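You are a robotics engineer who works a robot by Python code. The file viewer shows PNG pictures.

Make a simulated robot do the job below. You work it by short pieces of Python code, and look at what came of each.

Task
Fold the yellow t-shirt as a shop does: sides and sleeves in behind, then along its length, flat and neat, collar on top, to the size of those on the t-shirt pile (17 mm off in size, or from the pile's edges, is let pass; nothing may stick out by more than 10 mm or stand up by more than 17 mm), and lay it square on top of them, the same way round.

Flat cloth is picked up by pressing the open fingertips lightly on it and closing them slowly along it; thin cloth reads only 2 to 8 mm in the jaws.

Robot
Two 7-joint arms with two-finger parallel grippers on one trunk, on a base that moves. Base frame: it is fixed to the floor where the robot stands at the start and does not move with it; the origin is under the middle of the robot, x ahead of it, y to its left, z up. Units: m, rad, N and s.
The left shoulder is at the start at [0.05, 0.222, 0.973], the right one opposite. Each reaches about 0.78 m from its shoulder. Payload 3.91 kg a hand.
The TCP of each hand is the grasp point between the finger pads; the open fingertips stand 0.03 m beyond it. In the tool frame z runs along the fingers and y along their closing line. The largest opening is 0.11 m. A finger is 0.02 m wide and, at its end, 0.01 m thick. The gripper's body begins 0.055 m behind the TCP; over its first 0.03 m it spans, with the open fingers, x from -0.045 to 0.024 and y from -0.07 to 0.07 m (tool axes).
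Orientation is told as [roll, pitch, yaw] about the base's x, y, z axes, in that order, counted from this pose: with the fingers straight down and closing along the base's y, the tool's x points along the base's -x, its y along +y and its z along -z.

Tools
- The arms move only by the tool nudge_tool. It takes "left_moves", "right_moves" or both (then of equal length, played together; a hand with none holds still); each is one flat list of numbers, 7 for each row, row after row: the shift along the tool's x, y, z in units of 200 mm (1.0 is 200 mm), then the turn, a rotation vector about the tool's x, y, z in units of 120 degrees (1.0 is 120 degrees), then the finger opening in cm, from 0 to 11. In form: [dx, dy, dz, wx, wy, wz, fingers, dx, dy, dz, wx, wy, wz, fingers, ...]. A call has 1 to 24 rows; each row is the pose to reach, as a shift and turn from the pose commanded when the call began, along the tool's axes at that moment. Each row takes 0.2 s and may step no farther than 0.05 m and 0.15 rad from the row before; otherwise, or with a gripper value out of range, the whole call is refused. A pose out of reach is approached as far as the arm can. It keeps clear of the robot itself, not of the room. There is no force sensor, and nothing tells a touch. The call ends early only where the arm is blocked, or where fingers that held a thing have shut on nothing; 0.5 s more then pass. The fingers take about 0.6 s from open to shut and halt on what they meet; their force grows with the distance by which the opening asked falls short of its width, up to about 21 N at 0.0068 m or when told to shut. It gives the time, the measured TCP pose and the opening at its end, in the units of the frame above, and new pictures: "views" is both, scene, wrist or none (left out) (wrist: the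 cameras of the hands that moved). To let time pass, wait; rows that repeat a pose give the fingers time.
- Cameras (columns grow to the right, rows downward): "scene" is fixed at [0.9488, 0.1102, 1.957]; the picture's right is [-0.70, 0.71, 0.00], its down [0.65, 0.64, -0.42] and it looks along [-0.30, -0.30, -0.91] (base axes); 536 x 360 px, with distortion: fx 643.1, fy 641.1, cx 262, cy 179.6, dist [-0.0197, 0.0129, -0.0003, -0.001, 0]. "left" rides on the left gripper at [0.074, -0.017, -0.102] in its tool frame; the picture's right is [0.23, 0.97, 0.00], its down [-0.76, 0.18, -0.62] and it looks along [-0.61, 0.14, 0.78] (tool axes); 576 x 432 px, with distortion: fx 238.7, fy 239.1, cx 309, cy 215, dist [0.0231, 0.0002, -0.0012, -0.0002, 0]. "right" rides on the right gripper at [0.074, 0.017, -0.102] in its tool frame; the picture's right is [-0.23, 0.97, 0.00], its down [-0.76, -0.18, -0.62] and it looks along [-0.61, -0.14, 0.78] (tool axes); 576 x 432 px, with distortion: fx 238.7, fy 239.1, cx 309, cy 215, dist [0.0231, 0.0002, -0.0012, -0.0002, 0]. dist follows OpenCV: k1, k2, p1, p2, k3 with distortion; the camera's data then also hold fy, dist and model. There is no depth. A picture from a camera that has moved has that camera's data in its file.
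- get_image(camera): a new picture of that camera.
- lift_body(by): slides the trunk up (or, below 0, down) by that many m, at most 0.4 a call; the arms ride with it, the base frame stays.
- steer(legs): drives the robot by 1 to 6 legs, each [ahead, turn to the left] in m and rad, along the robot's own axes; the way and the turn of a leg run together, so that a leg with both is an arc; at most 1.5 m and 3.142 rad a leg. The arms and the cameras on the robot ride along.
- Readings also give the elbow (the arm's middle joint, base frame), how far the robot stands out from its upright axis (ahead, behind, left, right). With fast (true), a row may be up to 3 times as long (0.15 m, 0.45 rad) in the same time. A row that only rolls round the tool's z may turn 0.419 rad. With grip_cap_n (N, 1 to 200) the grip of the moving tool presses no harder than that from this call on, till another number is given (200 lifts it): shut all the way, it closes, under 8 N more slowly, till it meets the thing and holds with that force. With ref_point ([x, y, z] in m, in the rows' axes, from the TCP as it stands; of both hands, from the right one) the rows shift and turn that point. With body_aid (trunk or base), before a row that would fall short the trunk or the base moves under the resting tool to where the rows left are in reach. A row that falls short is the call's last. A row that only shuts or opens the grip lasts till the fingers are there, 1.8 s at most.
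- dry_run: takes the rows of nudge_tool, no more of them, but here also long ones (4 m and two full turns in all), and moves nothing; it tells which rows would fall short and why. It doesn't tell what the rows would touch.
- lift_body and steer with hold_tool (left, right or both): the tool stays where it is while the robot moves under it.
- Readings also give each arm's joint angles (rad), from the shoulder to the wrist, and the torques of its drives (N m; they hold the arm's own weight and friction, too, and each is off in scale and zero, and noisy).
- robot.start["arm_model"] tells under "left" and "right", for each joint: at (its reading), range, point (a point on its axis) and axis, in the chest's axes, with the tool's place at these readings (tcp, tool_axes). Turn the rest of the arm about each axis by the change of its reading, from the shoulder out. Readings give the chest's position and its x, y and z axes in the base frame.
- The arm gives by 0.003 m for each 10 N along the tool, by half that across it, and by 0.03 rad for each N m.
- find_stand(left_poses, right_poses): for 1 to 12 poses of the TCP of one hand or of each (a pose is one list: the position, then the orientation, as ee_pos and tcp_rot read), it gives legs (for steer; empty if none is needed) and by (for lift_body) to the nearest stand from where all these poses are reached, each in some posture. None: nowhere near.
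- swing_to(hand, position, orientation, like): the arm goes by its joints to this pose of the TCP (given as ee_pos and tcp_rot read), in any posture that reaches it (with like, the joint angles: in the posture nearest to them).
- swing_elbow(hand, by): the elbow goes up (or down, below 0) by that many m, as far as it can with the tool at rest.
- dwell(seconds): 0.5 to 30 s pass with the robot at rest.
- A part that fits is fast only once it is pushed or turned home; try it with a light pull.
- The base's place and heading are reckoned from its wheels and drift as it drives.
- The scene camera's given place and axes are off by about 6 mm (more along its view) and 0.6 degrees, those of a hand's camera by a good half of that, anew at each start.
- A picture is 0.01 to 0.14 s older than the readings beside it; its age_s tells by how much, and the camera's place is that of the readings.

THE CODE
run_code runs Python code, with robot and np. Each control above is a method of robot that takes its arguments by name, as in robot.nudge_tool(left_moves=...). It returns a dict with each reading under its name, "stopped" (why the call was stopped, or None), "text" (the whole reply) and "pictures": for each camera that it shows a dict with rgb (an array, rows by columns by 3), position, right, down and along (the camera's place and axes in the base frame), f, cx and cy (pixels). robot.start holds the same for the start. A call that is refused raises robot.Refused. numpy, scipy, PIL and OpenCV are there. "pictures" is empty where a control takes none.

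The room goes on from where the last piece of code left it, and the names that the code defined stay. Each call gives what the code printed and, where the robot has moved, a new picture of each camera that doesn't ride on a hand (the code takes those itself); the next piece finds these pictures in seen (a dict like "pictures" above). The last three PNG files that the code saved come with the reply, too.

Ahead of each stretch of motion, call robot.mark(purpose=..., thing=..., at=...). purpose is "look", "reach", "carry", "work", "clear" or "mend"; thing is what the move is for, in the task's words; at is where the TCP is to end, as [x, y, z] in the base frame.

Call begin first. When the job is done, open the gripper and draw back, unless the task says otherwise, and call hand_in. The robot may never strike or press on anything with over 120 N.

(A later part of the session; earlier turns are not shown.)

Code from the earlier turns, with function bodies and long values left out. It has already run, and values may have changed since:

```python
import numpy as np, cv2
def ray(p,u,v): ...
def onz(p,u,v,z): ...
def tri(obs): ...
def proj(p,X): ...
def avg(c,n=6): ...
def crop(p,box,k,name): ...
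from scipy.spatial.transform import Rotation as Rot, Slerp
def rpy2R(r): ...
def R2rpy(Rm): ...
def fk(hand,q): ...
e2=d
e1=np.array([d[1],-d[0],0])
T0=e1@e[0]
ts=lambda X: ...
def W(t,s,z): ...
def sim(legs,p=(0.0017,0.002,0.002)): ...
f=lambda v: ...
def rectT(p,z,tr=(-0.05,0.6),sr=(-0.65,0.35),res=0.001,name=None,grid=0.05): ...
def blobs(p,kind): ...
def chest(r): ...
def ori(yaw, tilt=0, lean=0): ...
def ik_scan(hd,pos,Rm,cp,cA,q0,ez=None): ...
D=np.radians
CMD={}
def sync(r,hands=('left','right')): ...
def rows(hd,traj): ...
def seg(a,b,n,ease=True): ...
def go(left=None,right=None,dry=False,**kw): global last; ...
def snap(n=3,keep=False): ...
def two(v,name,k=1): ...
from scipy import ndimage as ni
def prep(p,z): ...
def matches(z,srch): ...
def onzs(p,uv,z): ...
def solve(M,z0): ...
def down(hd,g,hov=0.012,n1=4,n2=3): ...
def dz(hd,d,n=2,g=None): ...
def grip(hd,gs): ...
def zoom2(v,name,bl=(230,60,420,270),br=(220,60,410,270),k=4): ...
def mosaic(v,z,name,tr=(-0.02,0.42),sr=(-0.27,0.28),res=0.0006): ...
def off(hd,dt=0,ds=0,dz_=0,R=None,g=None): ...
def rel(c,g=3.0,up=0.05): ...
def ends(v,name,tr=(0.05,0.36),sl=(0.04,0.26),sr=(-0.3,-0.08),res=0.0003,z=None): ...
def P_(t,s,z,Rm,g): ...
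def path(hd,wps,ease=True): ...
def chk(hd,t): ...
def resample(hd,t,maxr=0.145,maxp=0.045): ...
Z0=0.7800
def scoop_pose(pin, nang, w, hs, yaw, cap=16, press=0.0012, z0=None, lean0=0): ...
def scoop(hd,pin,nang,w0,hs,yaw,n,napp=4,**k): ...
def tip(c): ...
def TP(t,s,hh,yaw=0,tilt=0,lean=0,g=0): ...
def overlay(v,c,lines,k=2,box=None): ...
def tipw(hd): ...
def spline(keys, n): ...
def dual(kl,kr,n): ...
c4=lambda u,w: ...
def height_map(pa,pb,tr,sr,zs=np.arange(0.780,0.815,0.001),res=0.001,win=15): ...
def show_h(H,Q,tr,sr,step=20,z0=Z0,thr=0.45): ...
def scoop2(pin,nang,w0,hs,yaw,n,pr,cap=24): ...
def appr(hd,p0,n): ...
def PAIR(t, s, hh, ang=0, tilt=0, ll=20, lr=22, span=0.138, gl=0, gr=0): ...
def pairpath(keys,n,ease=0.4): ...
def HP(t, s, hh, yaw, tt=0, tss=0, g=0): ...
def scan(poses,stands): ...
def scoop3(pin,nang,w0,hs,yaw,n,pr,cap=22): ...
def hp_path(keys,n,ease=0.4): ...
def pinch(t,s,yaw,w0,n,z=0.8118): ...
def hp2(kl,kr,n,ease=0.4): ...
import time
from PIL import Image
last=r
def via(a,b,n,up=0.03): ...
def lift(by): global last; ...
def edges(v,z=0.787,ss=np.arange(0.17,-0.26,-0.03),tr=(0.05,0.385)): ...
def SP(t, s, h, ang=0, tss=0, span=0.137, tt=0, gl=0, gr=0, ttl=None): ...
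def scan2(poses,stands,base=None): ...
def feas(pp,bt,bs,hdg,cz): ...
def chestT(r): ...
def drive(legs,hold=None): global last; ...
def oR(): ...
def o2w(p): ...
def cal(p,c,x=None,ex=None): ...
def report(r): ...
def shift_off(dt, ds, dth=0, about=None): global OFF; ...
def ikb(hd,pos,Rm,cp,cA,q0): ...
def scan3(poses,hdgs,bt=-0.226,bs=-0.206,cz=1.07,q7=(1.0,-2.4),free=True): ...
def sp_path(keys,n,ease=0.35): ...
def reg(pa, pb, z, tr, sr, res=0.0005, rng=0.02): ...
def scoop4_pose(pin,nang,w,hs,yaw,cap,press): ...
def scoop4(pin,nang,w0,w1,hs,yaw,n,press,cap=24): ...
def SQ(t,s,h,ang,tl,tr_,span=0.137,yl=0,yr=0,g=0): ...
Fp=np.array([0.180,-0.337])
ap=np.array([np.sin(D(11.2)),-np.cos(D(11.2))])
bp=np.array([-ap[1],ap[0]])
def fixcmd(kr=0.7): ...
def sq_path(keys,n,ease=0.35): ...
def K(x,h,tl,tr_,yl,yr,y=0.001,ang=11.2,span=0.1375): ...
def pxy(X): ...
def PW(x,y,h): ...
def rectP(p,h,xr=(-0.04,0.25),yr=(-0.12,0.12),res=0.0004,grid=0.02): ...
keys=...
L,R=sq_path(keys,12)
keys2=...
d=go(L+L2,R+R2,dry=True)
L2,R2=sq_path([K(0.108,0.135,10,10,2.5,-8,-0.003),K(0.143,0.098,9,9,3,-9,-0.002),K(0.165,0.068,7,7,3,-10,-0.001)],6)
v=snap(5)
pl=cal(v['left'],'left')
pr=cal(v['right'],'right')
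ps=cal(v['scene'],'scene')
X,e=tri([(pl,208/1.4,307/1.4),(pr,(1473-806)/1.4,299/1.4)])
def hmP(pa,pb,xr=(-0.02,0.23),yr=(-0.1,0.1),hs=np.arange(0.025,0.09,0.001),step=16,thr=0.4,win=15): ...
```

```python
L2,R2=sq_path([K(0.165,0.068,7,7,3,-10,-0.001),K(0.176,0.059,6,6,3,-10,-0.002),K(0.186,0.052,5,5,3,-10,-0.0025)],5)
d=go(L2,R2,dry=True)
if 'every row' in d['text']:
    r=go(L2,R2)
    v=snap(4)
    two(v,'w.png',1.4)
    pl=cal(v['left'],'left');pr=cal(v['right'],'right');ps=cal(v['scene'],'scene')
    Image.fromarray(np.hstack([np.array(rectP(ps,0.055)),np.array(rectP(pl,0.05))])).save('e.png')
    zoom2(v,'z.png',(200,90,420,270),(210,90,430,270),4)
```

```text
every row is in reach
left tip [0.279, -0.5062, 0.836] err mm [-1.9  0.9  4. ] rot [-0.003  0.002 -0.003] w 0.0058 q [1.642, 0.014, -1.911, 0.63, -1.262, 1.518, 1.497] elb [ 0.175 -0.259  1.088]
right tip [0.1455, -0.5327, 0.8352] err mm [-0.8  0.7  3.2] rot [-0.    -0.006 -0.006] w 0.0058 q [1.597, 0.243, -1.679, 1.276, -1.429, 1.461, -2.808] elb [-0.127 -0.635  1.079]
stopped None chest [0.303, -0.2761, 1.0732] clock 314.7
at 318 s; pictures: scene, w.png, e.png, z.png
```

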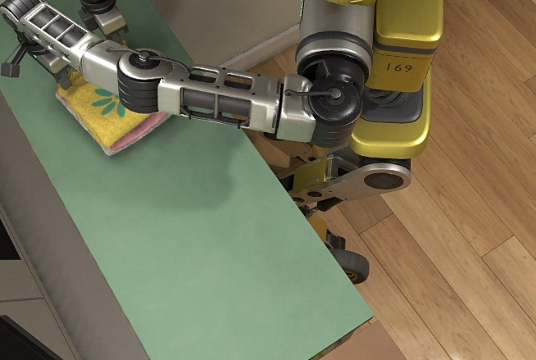

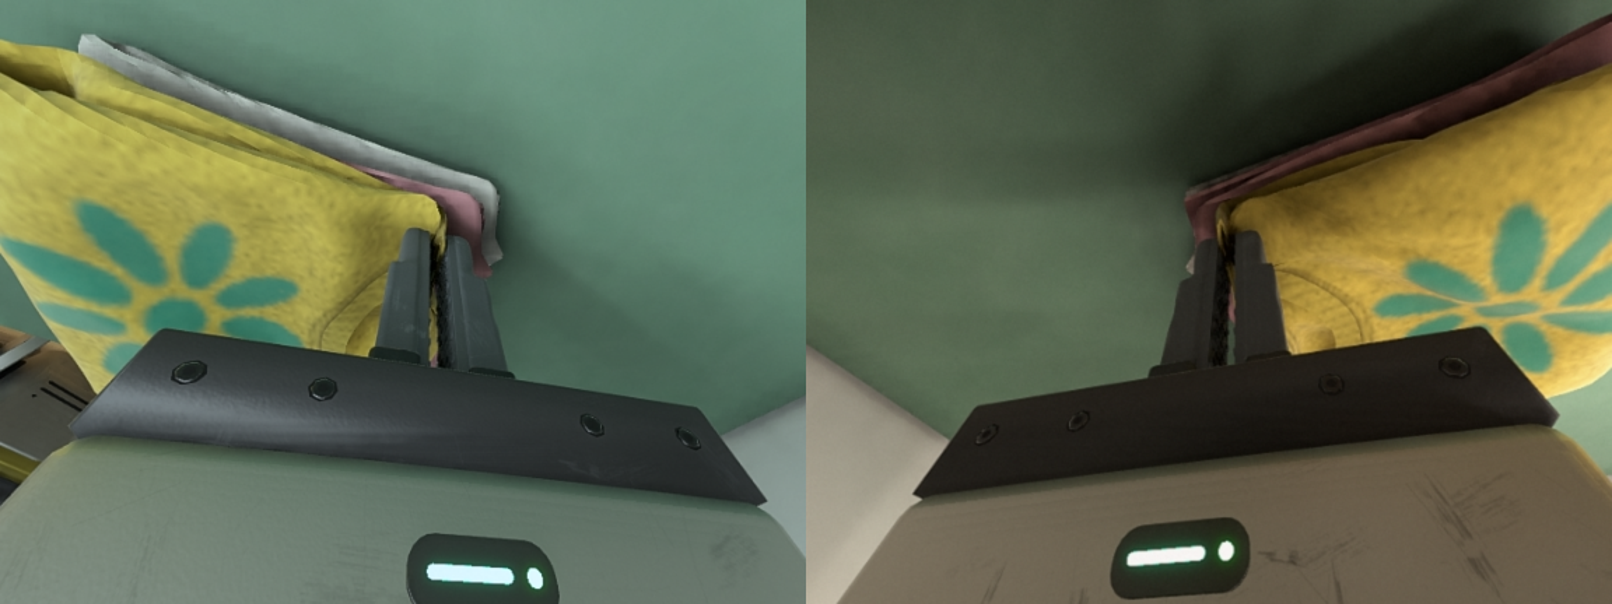

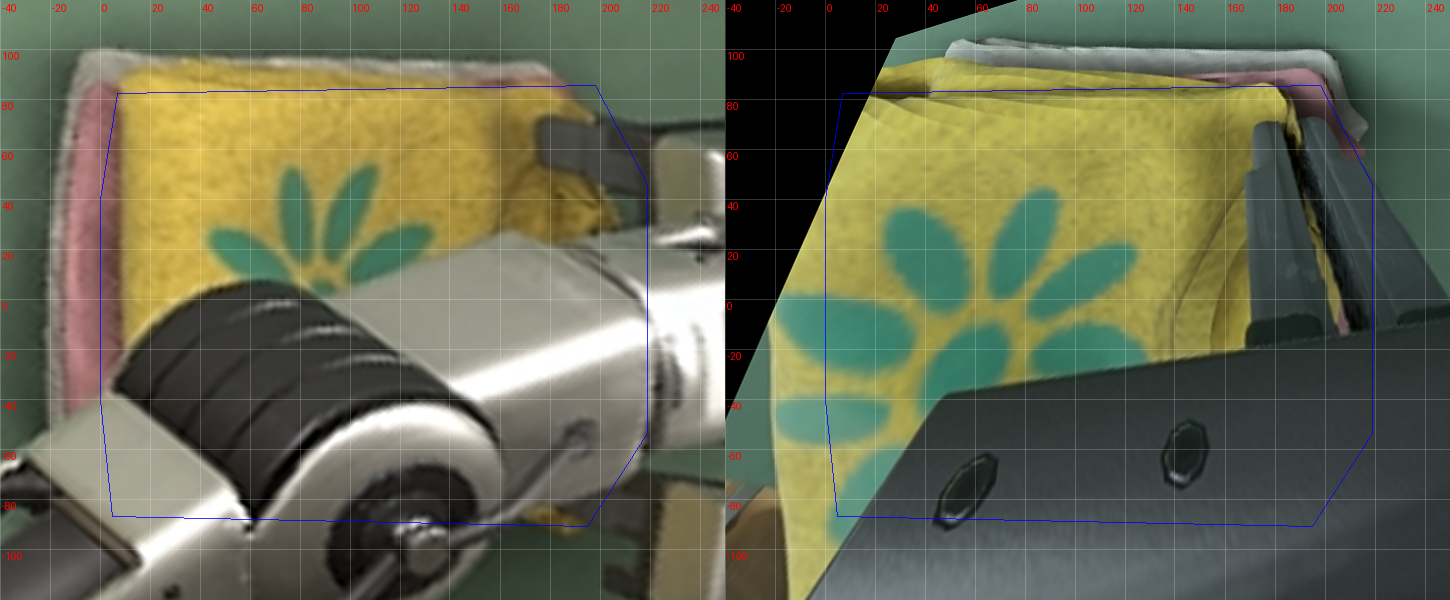

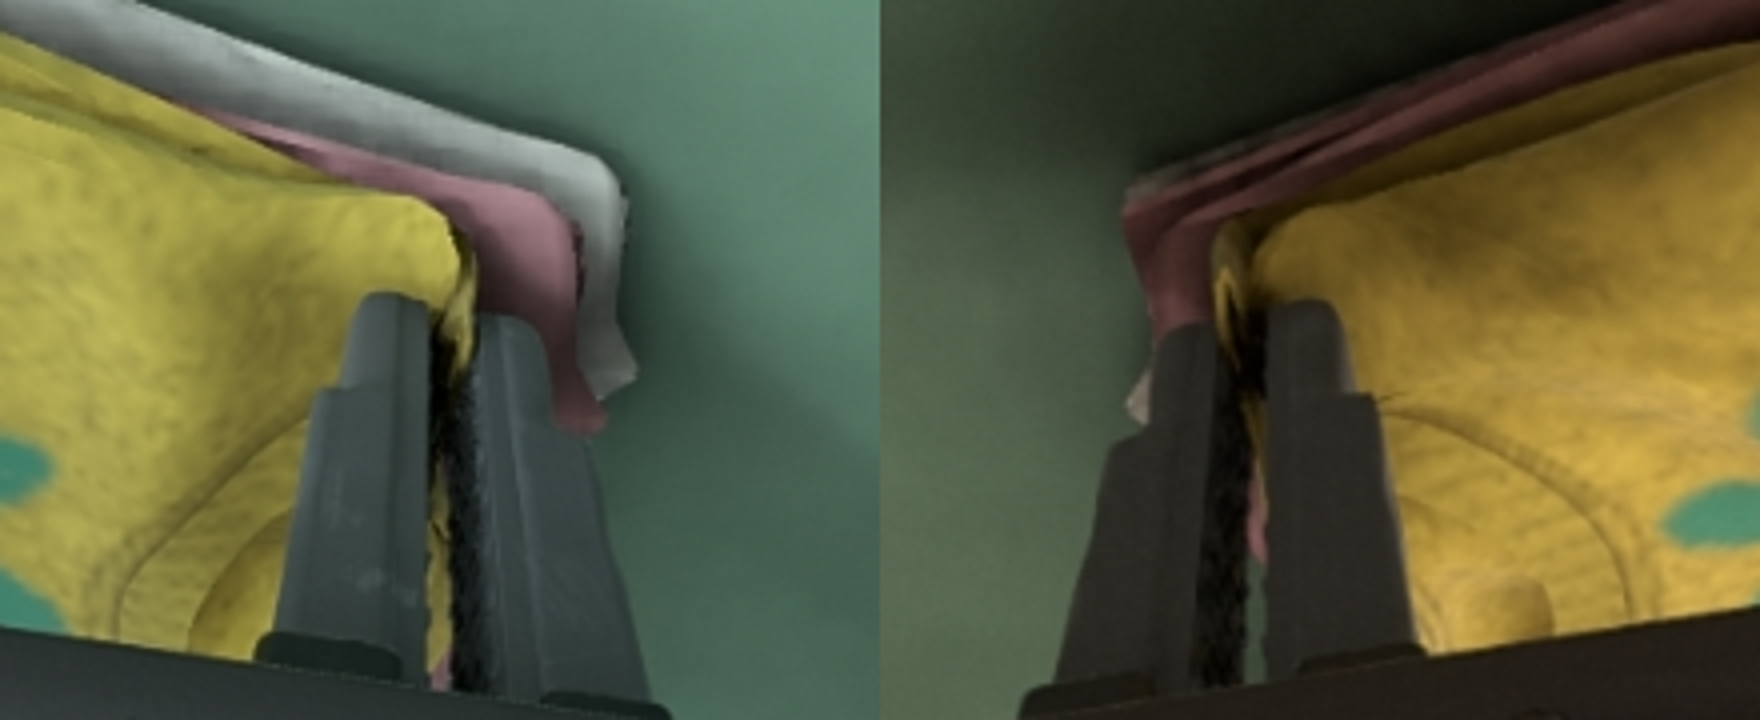

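```python
robot.mark(purpose='clear',thing='folded yellow t-shirt on the pile',at=list(map(float,SQ(*K(0.17,0.14,0,0,3,-10))[0][0])))
def KQ(x,h,tl,g,y=-0.0025,yl=3,yr=-10): return SQ(*K(x,h,tl,tl,yl,yr,y),g)
A=KQ(0.194,0.057,2,2.4);B=KQ(0.208,0.059,-1,2.4);C=KQ(0.205,0.09,-2,2.6);E=KQ(0.16,0.15,0,3.0)
L=path('left',[(A[0],4),(B[0],2),(C[0],2),(E[0],4)],ease=False);R=path('right',[(A[1],4),(B[1],2),(C[1],2),(E[1],4)],ease=False)
d=go(L,R,dry=True)
if 'every row' in d['text']:
    r=go(L,R)
    v=snap(6);V1=v
    two(v,'w.png',1.4)
    pl=cal(v['left'],'left');pr=cal(v['right'],'right');ps=cal(v['scene'],'scene')
    Image.fromarray(np.hstack([np.array(rectP(pl,0.055)),np.array(rectP(pr,0.055))])).save('e.png')
    H,Q=hmP(pl,pr,hs=np.arange(0.025,0.095,0.001))
    zoom2(v,'z.png',(130,30,410,270),(210,30,490,270),3)
```

```text
every row is in reach
left tip [0.2752, -0.4811, 0.9323] err mm [-0.9  0.3  2.3] rot [-0.007 -0.    -0.003] w 0.0302 q [1.857, 0.237, -1.845, 1.0, -1.229, 1.546, 1.637] elb [ 0.206 -0.199  1.15 ]
right tip [0.1405, -0.5077, 0.9311] err mm [-0.7  0.5  1.1] rot [-0.01  -0.003 -0.005] w 0.0299 q [1.796, 0.204, -1.632, 1.361, -1.361, 1.602, -2.674] elb [-0.124 -0.622  1.138]
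stopped None chest [0.3033, -0.2771, 1.0727] clock 321.3
y\x   -12    4   20   36   52   68   84  100  116  132  148  164  180  196  212  228
  92   64   64    .   90   91   90   87   85   84    .    .   70    .    .    .    .
  76   52   65   65    .    .   78    .   72    .    .    .    .    .    .    .    .
  60   55   60   66   80   80   78   68   67    .    .    .    .    .    .    .    .
  44   51   61   78   81   79   73   68   64   62    .    .    .   63   62    .    .
  28   52   55   80   81   75   71   64   62   61    .    .    .    .   60    .    .
  12   45   67   81   81   78   71   65   61   59    .    .    .   51   53    .    .
  -4   49   51   79   81   81   79   77   77   59    .    .    .   54   55   59    .
 -20   58   63   67   81   82   82   78   78    .    .    .    .   59   58   57    .
 -36   61   63   66   80   82   83   77   75    .    .    .    .   61   63   59    .
 -52   62   63   65   79   81   81   81    .    .    .    .   59   59    .    .    .
 -68   58   66   68   75    .    .   78    .    .    .    .    .   59   59    .   52
 -84    .    .   67    .   73   70   69    .    .   70    .   59   60   52   53   63
at 321 s; pictures: scene, w.png, e.png, z.png
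```

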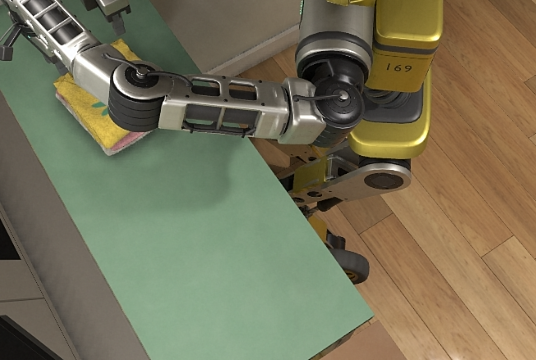

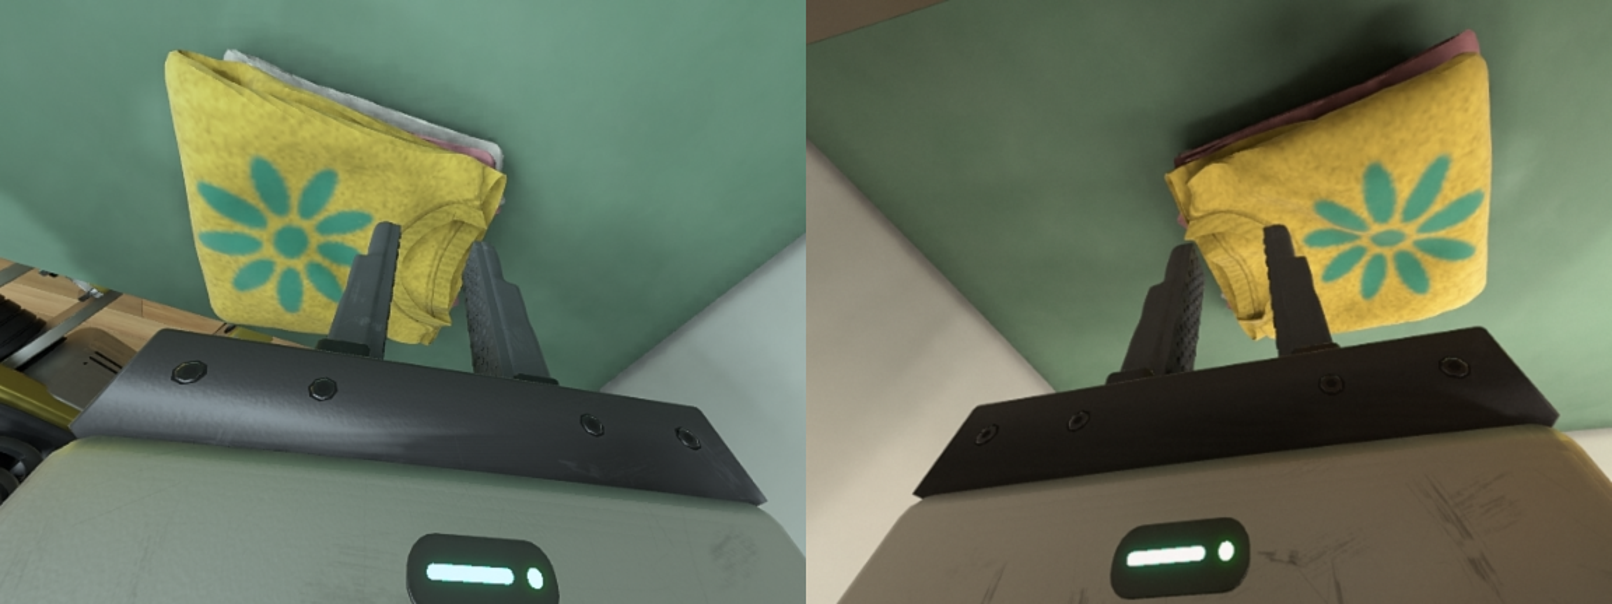

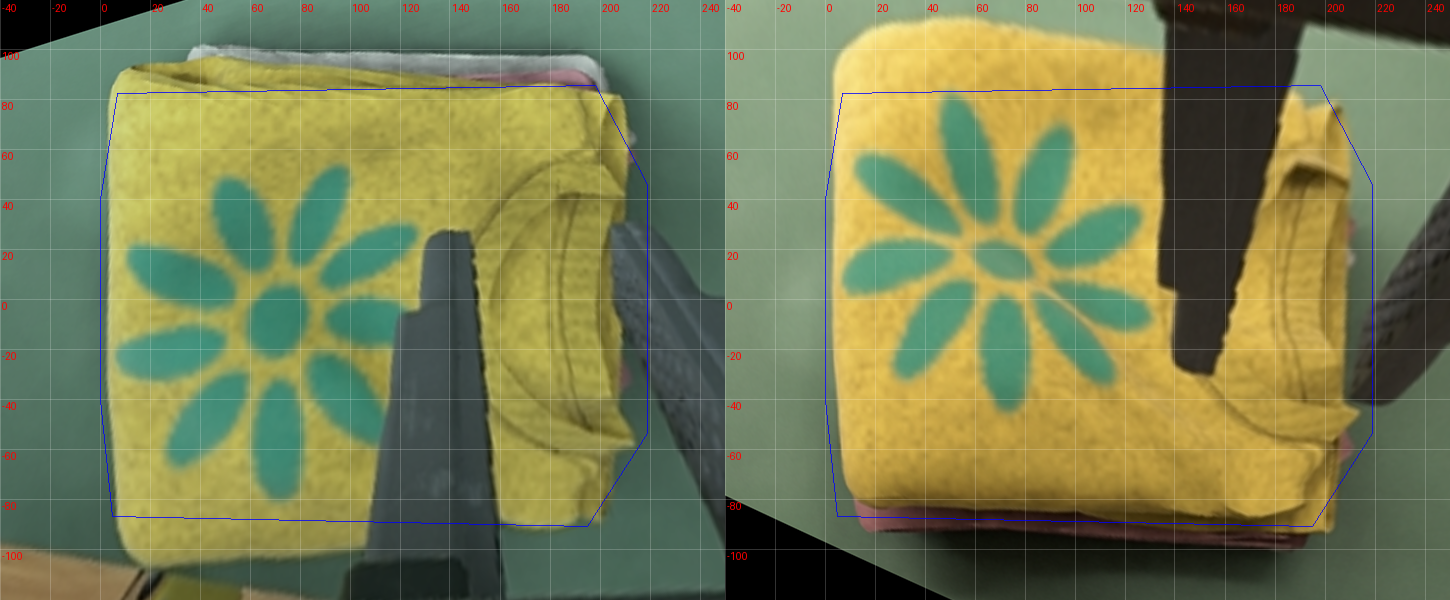

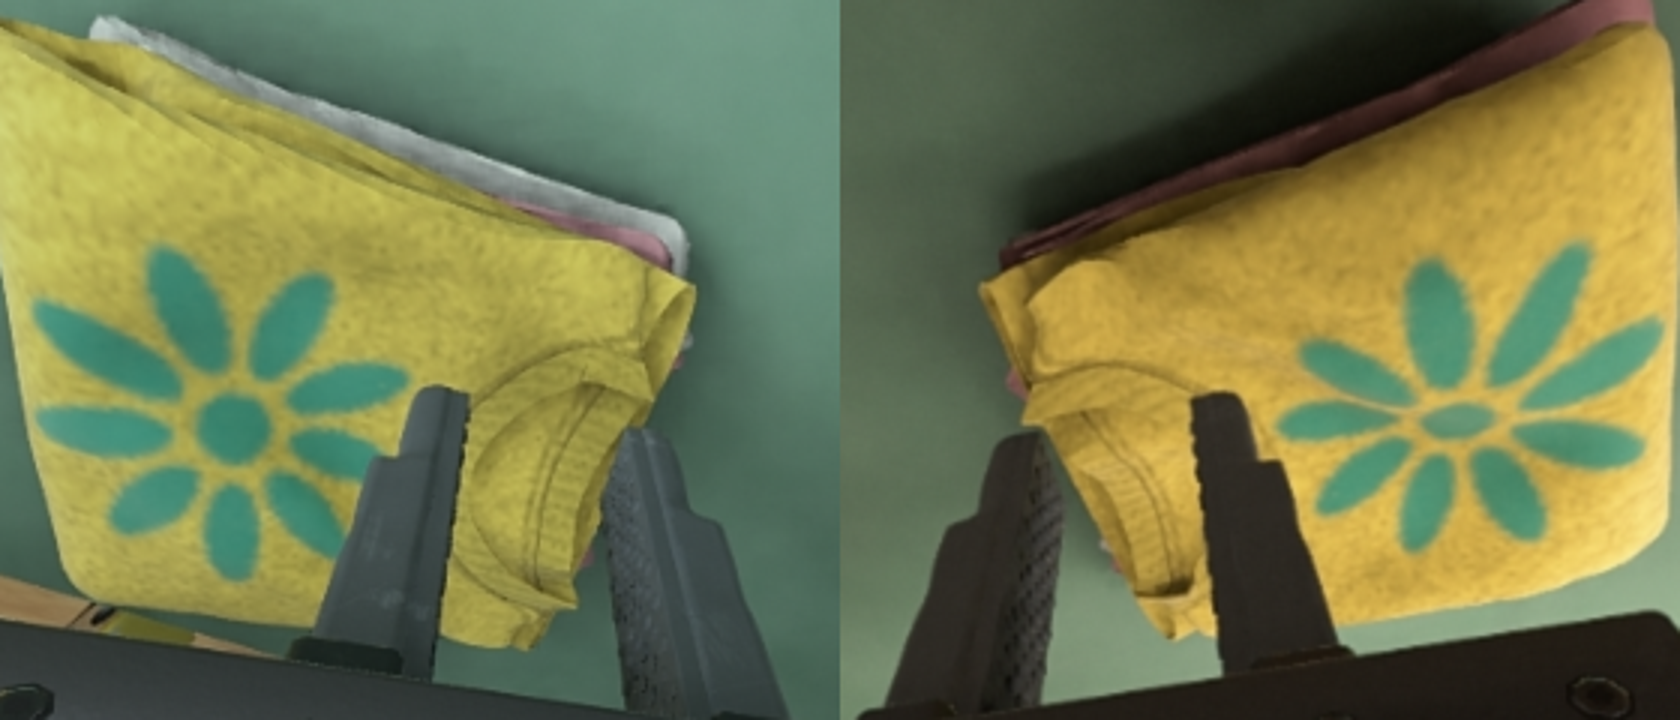

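```python
def warpP(p,Hs,xs,ys):
    Y,X=np.meshgrid(ys,xs,indexing='ij')
    tp=Fp[None]+X.reshape(-1,1)*ap+Y.reshape(-1,1)*bp
    pts=np.outer(tp[:,0]+T0,e1)+np.outer(tp[:,1],e2);pts[:,2]=Z0+Hs.ravel()
    uv=proj(p,pts).reshape(X.shape+(2,)).astype(np.float32)
    return cv2.remap(p['rgb'],uv[...,0],uv[...,1],cv2.INTER_CUBIC).astype(np.float32)
def surf(pa,pb,H0=None,show=True,step=14):
    xs=np.arange(-0.01,0.225,0.001);ys=np.arange(0.1,-0.1,-0.001)
    Hs=np.full((len(ys),len(xs)),0.068) if H0 is None else H0.copy()
    def feat(a):
        g=np.log(a.sum(2)+10);c=(a[...,0]-a[...,1])/(a.sum(2)+10)
        m=((a[...,0]-a[...,2])/(a.sum(2)+1)>0.13)&(a[...,1]>0.7*a[...,0])|((a[...,1]-a[...,0])/(a.sum(2)+1)>0.14)
        f=ni.gaussian_filter(g,0.9)-ni.gaussian_filter(g,3.5)
        f=f/np.sqrt(ni.gaussian_filter(f*f,5)+1e-5)
        return f,m
    for rng,win,sm in ((0.022,10,12),(0.012,8,8),(0.007,6,5),(0.004,6,4)):
        ds=np.arange(-rng,rng+1e-6,0.0007);sc=[]
        for d in ds:
            (fa,ma),(fb,mb)=feat(warpP(pa,Hs+d,xs,ys)),feat(warpP(pb,Hs+d,xs,ys));m=(ma&mb).astype(np.float32)
            G=lambda x:ni.gaussian_filter(x*m,win)
            sc.append(G(fa*fb)/np.sqrt(G(fa*fa)*G(fb*fb)+1e-3))
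        sc=np.array(sc);Q=sc.max(0);Hn=Hs+ds[sc.argmax(0)];w=np.clip(Q-0.2,0.003,1)**2
        Hs=ni.gaussian_filter(Hn*w,sm)/ni.gaussian_filter(w,sm)
    if show:
        print('y\\x  '+' '.join(f'{xs[j]*1000:4.0f}' for j in range(step,len(xs),step)))
        for i in range(step,len(ys)-5,step):
            print(f'{ys[i]*1000:4.0f} '+' '.join((f'{Hn[i,j]*1000:4.0f}' if Q[i,j]>0.45 else (f'{Hn[i,j]*1000:3.0f}?' if Q[i,j]>0.3 else '   .')) for j in range(step,len(xs),step)))
    return Hs,Q,xs,ys
H0=np.tile(np.interp(np.arange(-0.01,0.225,0.001),[0,0.03,0.08,0.14,0.22],[0.068,0.08,0.078,0.064,0.058]),(200,1))
t0=time.time();Hs,Q,xs,ys=surf(pl,pr,H0);print(time.time()-t0)
im=np.hstack([warpP(pl,Hs,xs,ys),warpP(pr,Hs,xs,ys)]).clip(0,255).astype(np.uint8)
Image.fromarray(im).resize((im.shape[1]*3,im.shape[0]*3),Image.BICUBIC).save('e.png')
crop(v['left'],(100,20,380,150),6,'c.png');crop(v['right'],(240,10,520,160),6,'d.png')
```

```text
y\x     4   18   32   46   60   74   88  102  116  130  144  158  172  186  200  214
  86   58   71   83    .   80  83?   78   74   72   75   75   72   71   72   56  53?
  72   60   73   78  80?   81   78   75   73   70    .    .    .    .  65?   56   51
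  58   58   74   80   81   79   74   69   66   64    .    .    .    .    .   61   56
  44   58   76   81   80   76   71   67   63   62    .    .    .  66?   62   62   61
  30   61   78   81   79   73   68   64   62   61   61    .   65   64   53   57   58
  16   62   78   81   78   73   68   63   60   59   59    .   50   52   51   54   54
   2   57   78   81   81   79   74   67   61   58   59    .   51   51   53   53   54
 -12   54   76   80   82   82   80   75   67   60    .    .  52?   55   56   55   52
 -26   55   75   79   81   83   82   79   73   63  61?    .  61?   60   62   63  53?
 -40   58   73   80   81   83   82   80   76  69?    .    .  60?   61   62   64   57
 -54   57   71   79   80   81   81   81   82   86    .    .  58?   58   60   61   64
 -68   57   73   78  80?  81?   79   78  87?   89    .    .    .   59   59   58  54?
 -82   61   71   76   89   92   85   76   71   69    .    .   59   60   60   53   49
3.0736401081085205
at 321 s; pictures: e.png, c.png, d.png
```

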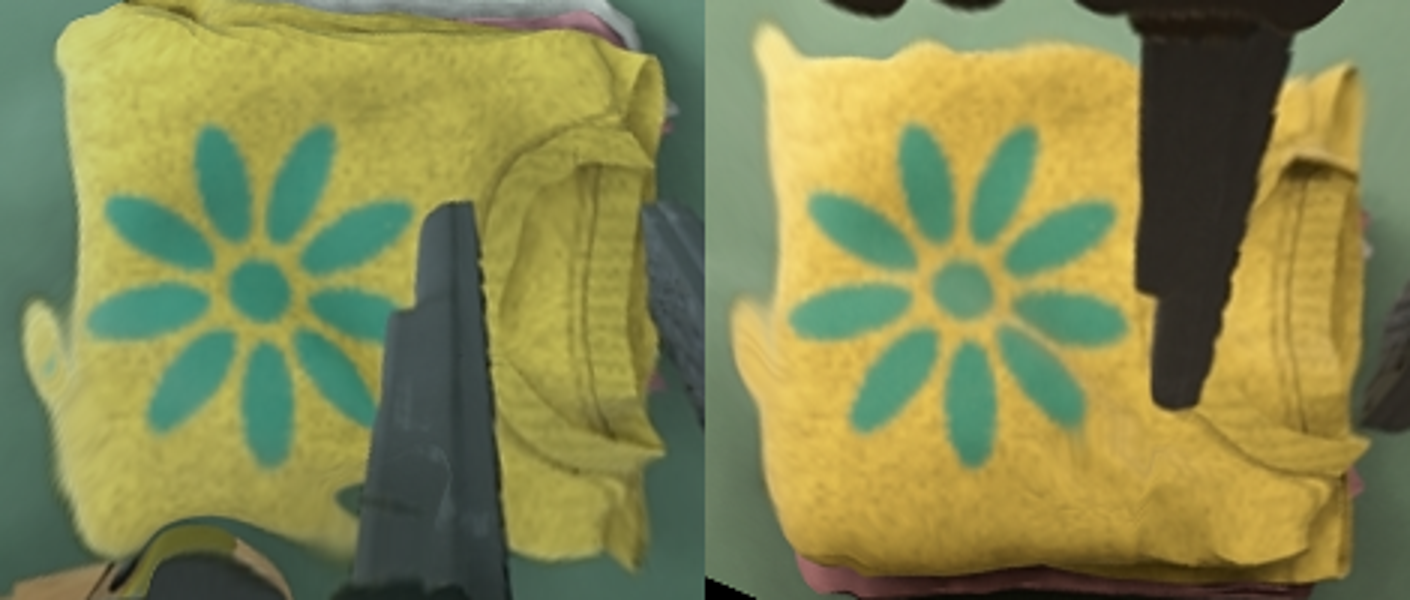

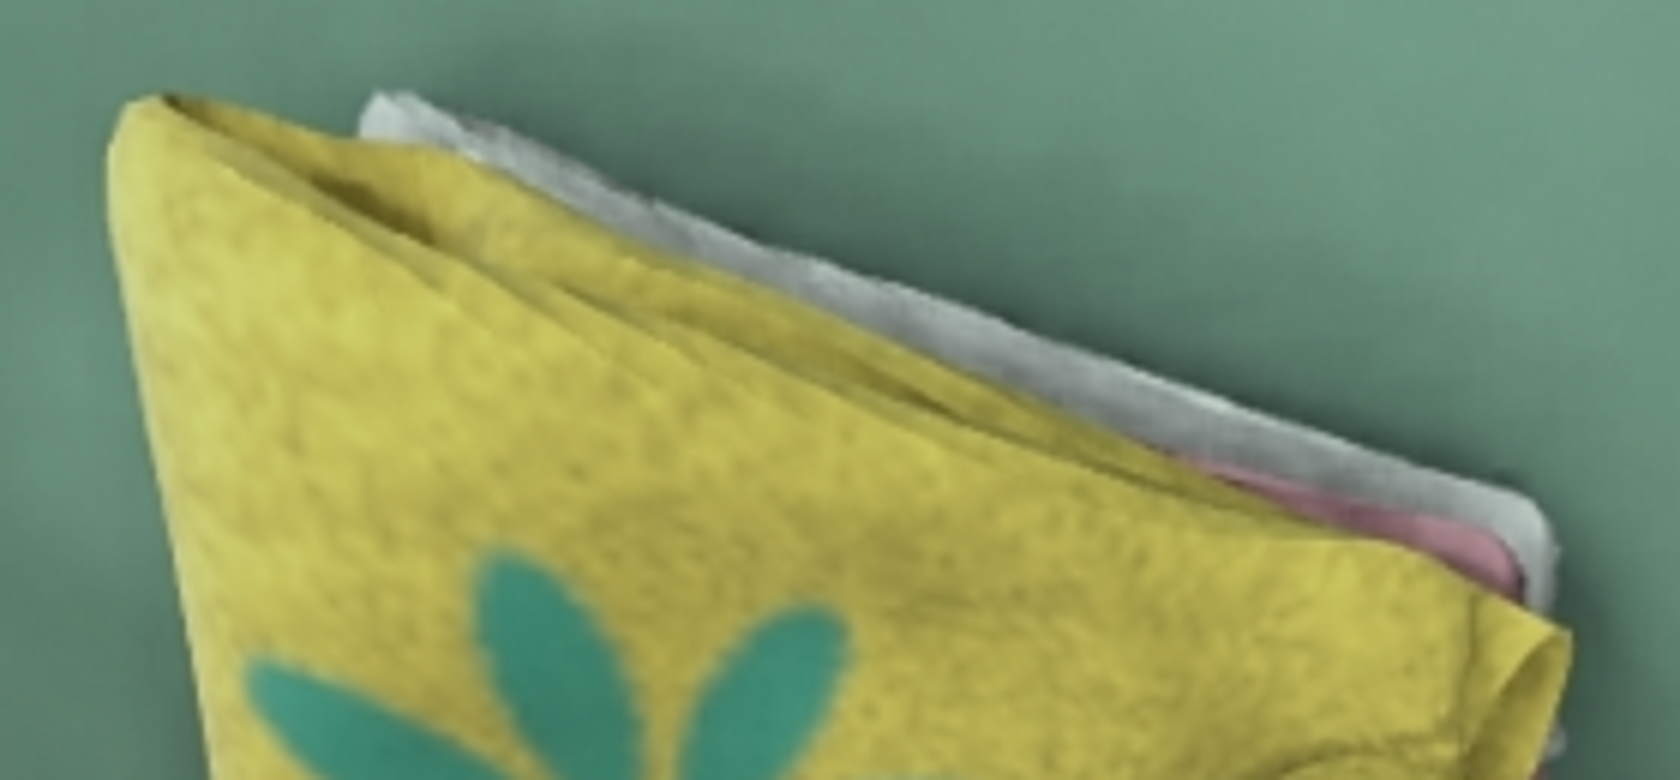

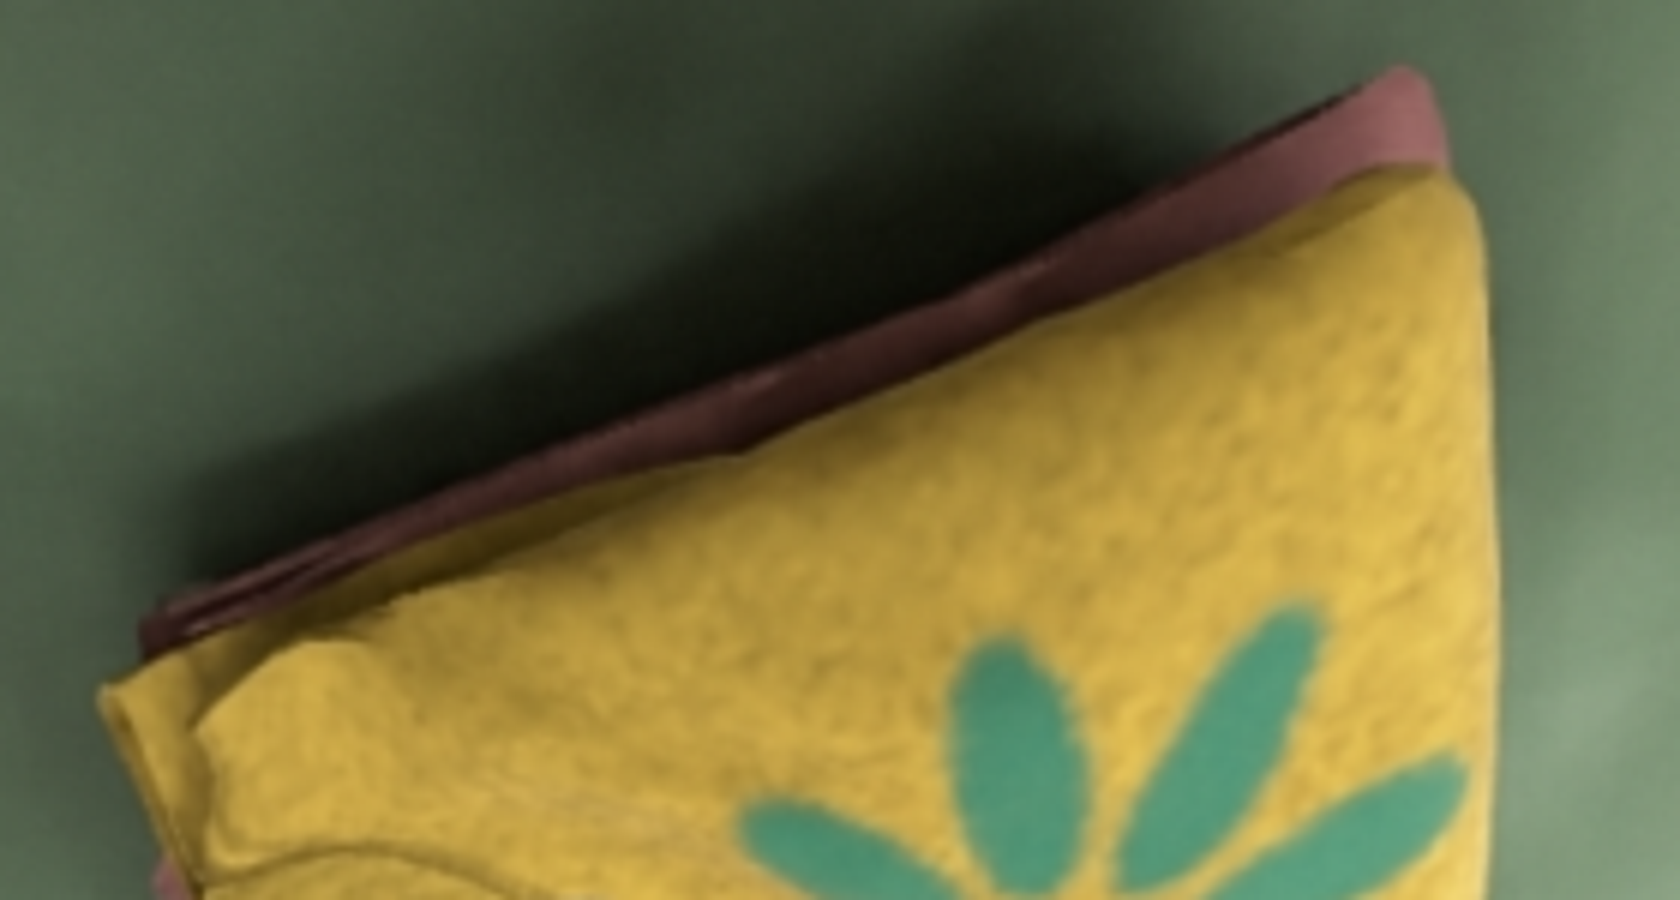

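```python
for hd in ('left','right'):
    p=o2w(last[hd+'_ee_pos']);CMD[hd][0]=p
def PQ(x,y,h,yaw,g,tt=0,tss=0):
    p=Fp+x*ap+y*bp;Rm=Rot.from_euler('z',D(11.2)).as_matrix()@ori(D(yaw),D(tt),D(tss))
    return [W(p[0],p[1],Z0+h)-Rm[:,2]*0.03,Rm,g]
robot.mark(purpose='work',thing='fold of the yellow t-shirt',at=list(map(float,PQ(0.038,0.058,0.055,180,2.6)[0])))
L=path('left',[(PQ(0.038,0.058,0.1,180,2.6),7),(PQ(0.038,0.058,0.055,180,2.6),5)]);R=path('right',[(PQ(0.038,-0.058,0.1,0,2.6,3),7),(PQ(0.038,-0.058,0.055,0,2.6,3),5)])
d=go(L,R,dry=True)
if 'every row' in d['text']:
    r=go(L,R)
    v=snap(2);two(v,'w0.png',1.4)
    crop(v['scene'],(30,10,240,200),5,'s.png')
```

```text
every row is in reach
left tip [0.2443, -0.3641, 0.8345] err mm [-0.1 -1.  -0.5] rot [-0.003  0.003 -0.003] w 0.0274 q [1.822, 0.651, -1.977, 1.682, -1.391, 1.299, 1.829] elb [ 0.245 -0.084  1.127]
right tip [0.1311, -0.3862, 0.8345] err mm [ 0.4 -0.5 -0.5] rot [-0.009 -0.001 -0.   ] w 0.0269 q [1.649, 0.028, -1.717, 1.555, -1.531, 1.391, -2.485] elb [-0.085 -0.587  1.094]
stopped None chest [0.3032, -0.2768, 1.0732] clock 324.3
at 324 s; pictures: scene, w0.png, s.png
```

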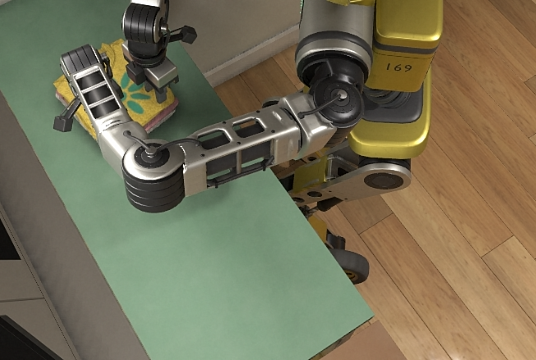

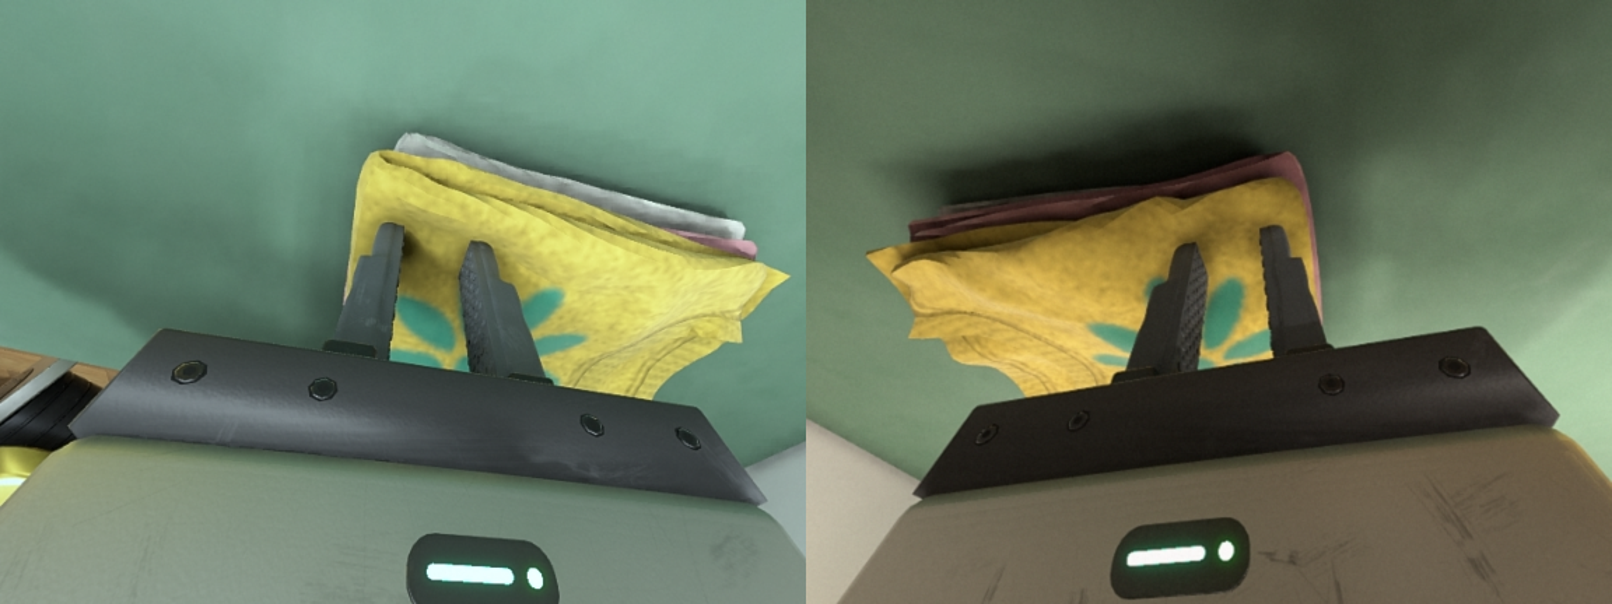

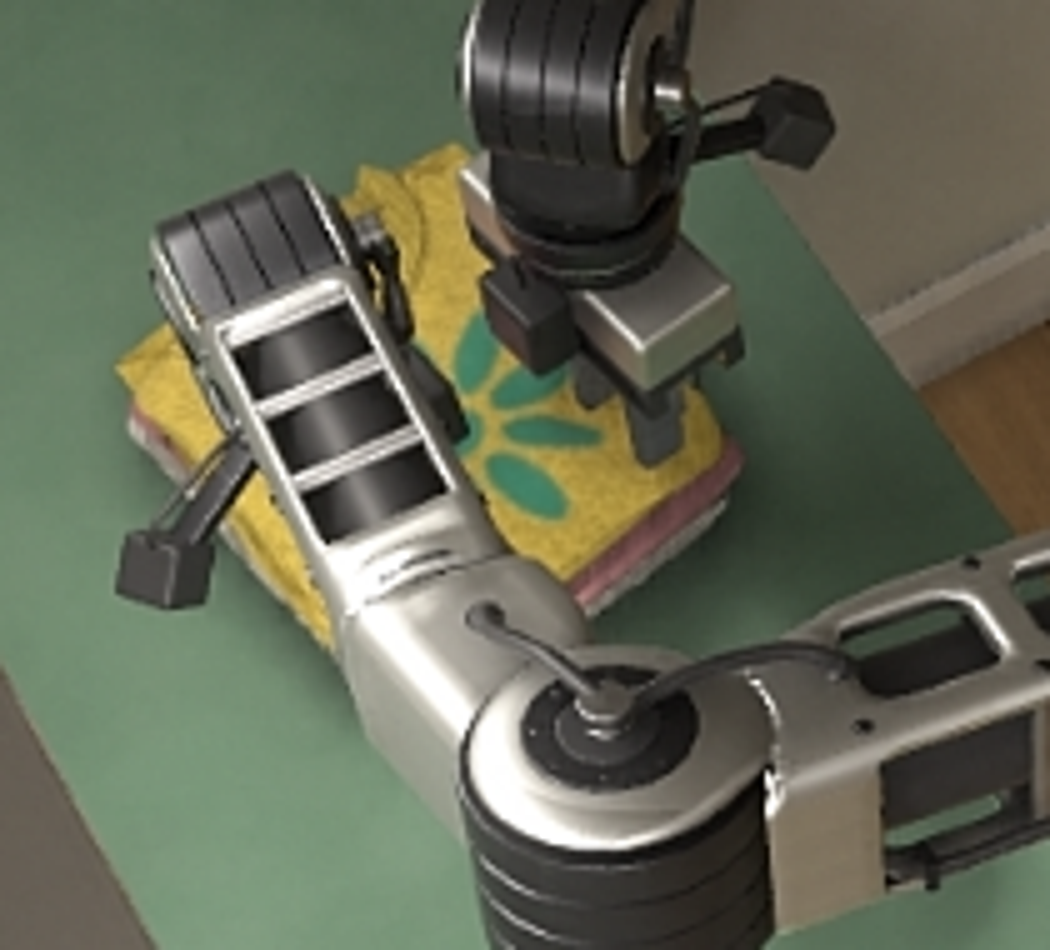

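```python
L=path('left',[(PQ(0.038,0.058,0.050,180,2.6),2)]);R=path('right',[(PQ(0.038,-0.058,0.050,0,2.6,3),2)])
r=go(L,R)
L=path('left',[(PQ(0.038,0.06,0.09,180,2.6),4),(PQ(0.05,0.075,0.13,180,2.6),3)]);R=path('right',[(PQ(0.038,-0.06,0.09,0,2.6,3),4),(PQ(0.05,-0.075,0.13,0,2.6,3),3)])
r=go(L,R)
v=snap(6);V2=v
two(v,'w.png',1.4)
pl=cal(v['left'],'left');pr=cal(v['right'],'right');ps=cal(v['scene'],'scene')
Hs,Q,xs,ys=surf(pl,pr,H0-0.003)
im=np.hstack([warpP(pl,Hs,xs,ys),warpP(pr,Hs,xs,ys)]).clip(0,255).astype(np.uint8)
Image.fromarray(im).resize((im.shape[1]*3,im.shape[0]*3),Image.BICUBIC).save('e.png')
```

```text
left tip [0.2439, -0.364, 0.8317] err mm [-0.5 -0.6  1.7] rot [-0.011  0.002 -0.003] w 0.0246 q [1.817, 0.654, -1.979, 1.688, -1.401, 1.288, 1.834] elb [ 0.244 -0.083  1.126]
right tip [0.1311, -0.3863, 0.8313] err mm [ 0.3 -0.6  1.3] rot [-0.01  -0.003 -0.   ] w 0.0269 q [1.642, 0.028, -1.723, 1.557, -1.538, 1.384, -2.484] elb [-0.085 -0.587  1.092]
stopped None chest [0.3028, -0.2766, 1.0732] clock 325.5
left tip [0.2635, -0.3718, 0.909] err mm [ 0.3 -0.2 -1. ] rot [-0.007  0.005 -0.005] w 0.0274 q [1.944, 0.632, -1.925, 1.573, -1.265, 1.442, 1.731] elb [ 0.236 -0.084  1.158]
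right tip [0.1166, -0.4017, 0.9088] err mm [ 0.2 -0.9 -1.2] rot [-0.009 -0.001 -0.   ] w 0.0269 q [1.782, 0.106, -1.62, 1.618, -1.4, 1.497, -2.505] elb [-0.104 -0.602  1.134]
stopped None chest [0.3033, -0.2769, 1.0727] clock 328.1
y\x     4   18   32   46   60   74   88  102  116  130  144  158  172  186  200  214
  86    .   55   58  59?   65   64   64   66   66   66   63   58   55  55?  35?   36
  72   36    .    .    .    .  68?  67?  66?    .    .    .    .    .    .   42   40
  58   51  47?    .  69?   67   67   67   64  54?    .    .    .    .    .  58?   52
  44   62  62?    .    .   64   65   64   60  52?    .    .   55   56  62?   62   55
  30   68  71?    .   65   64   62   61    .    .    .   57   56   52   52   56   51
  16   76   84    .    .   66   63   61    .    .    .   58  55?   50   51   54   44
   2   66   77    .    .   71   70   69  68?    .  61?   60    .   52   53   55   45
 -12   54  56?   72   72   74   74   74    .    .    .   54    .   56   57   56   49
 -26   38    .  74?   74   74   74    .    .    .    .  50?   51   60   62   62   60
 -40   26    .    .   69   70  71?    .   83    .    .    .   45  55?   63   65   62
 -54    .    .    .    .   68   71  72?    .  79?    .    .    .   62   64   65   62
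 -68    .    .    .    .    .   64  67?    .    .    .    .    .    .   70   62   50
 -82    .    .    .   57   56   56   57   56   57   56    .    .    .    .   49   45
at 328 s; pictures: scene, w.png, e.png
```

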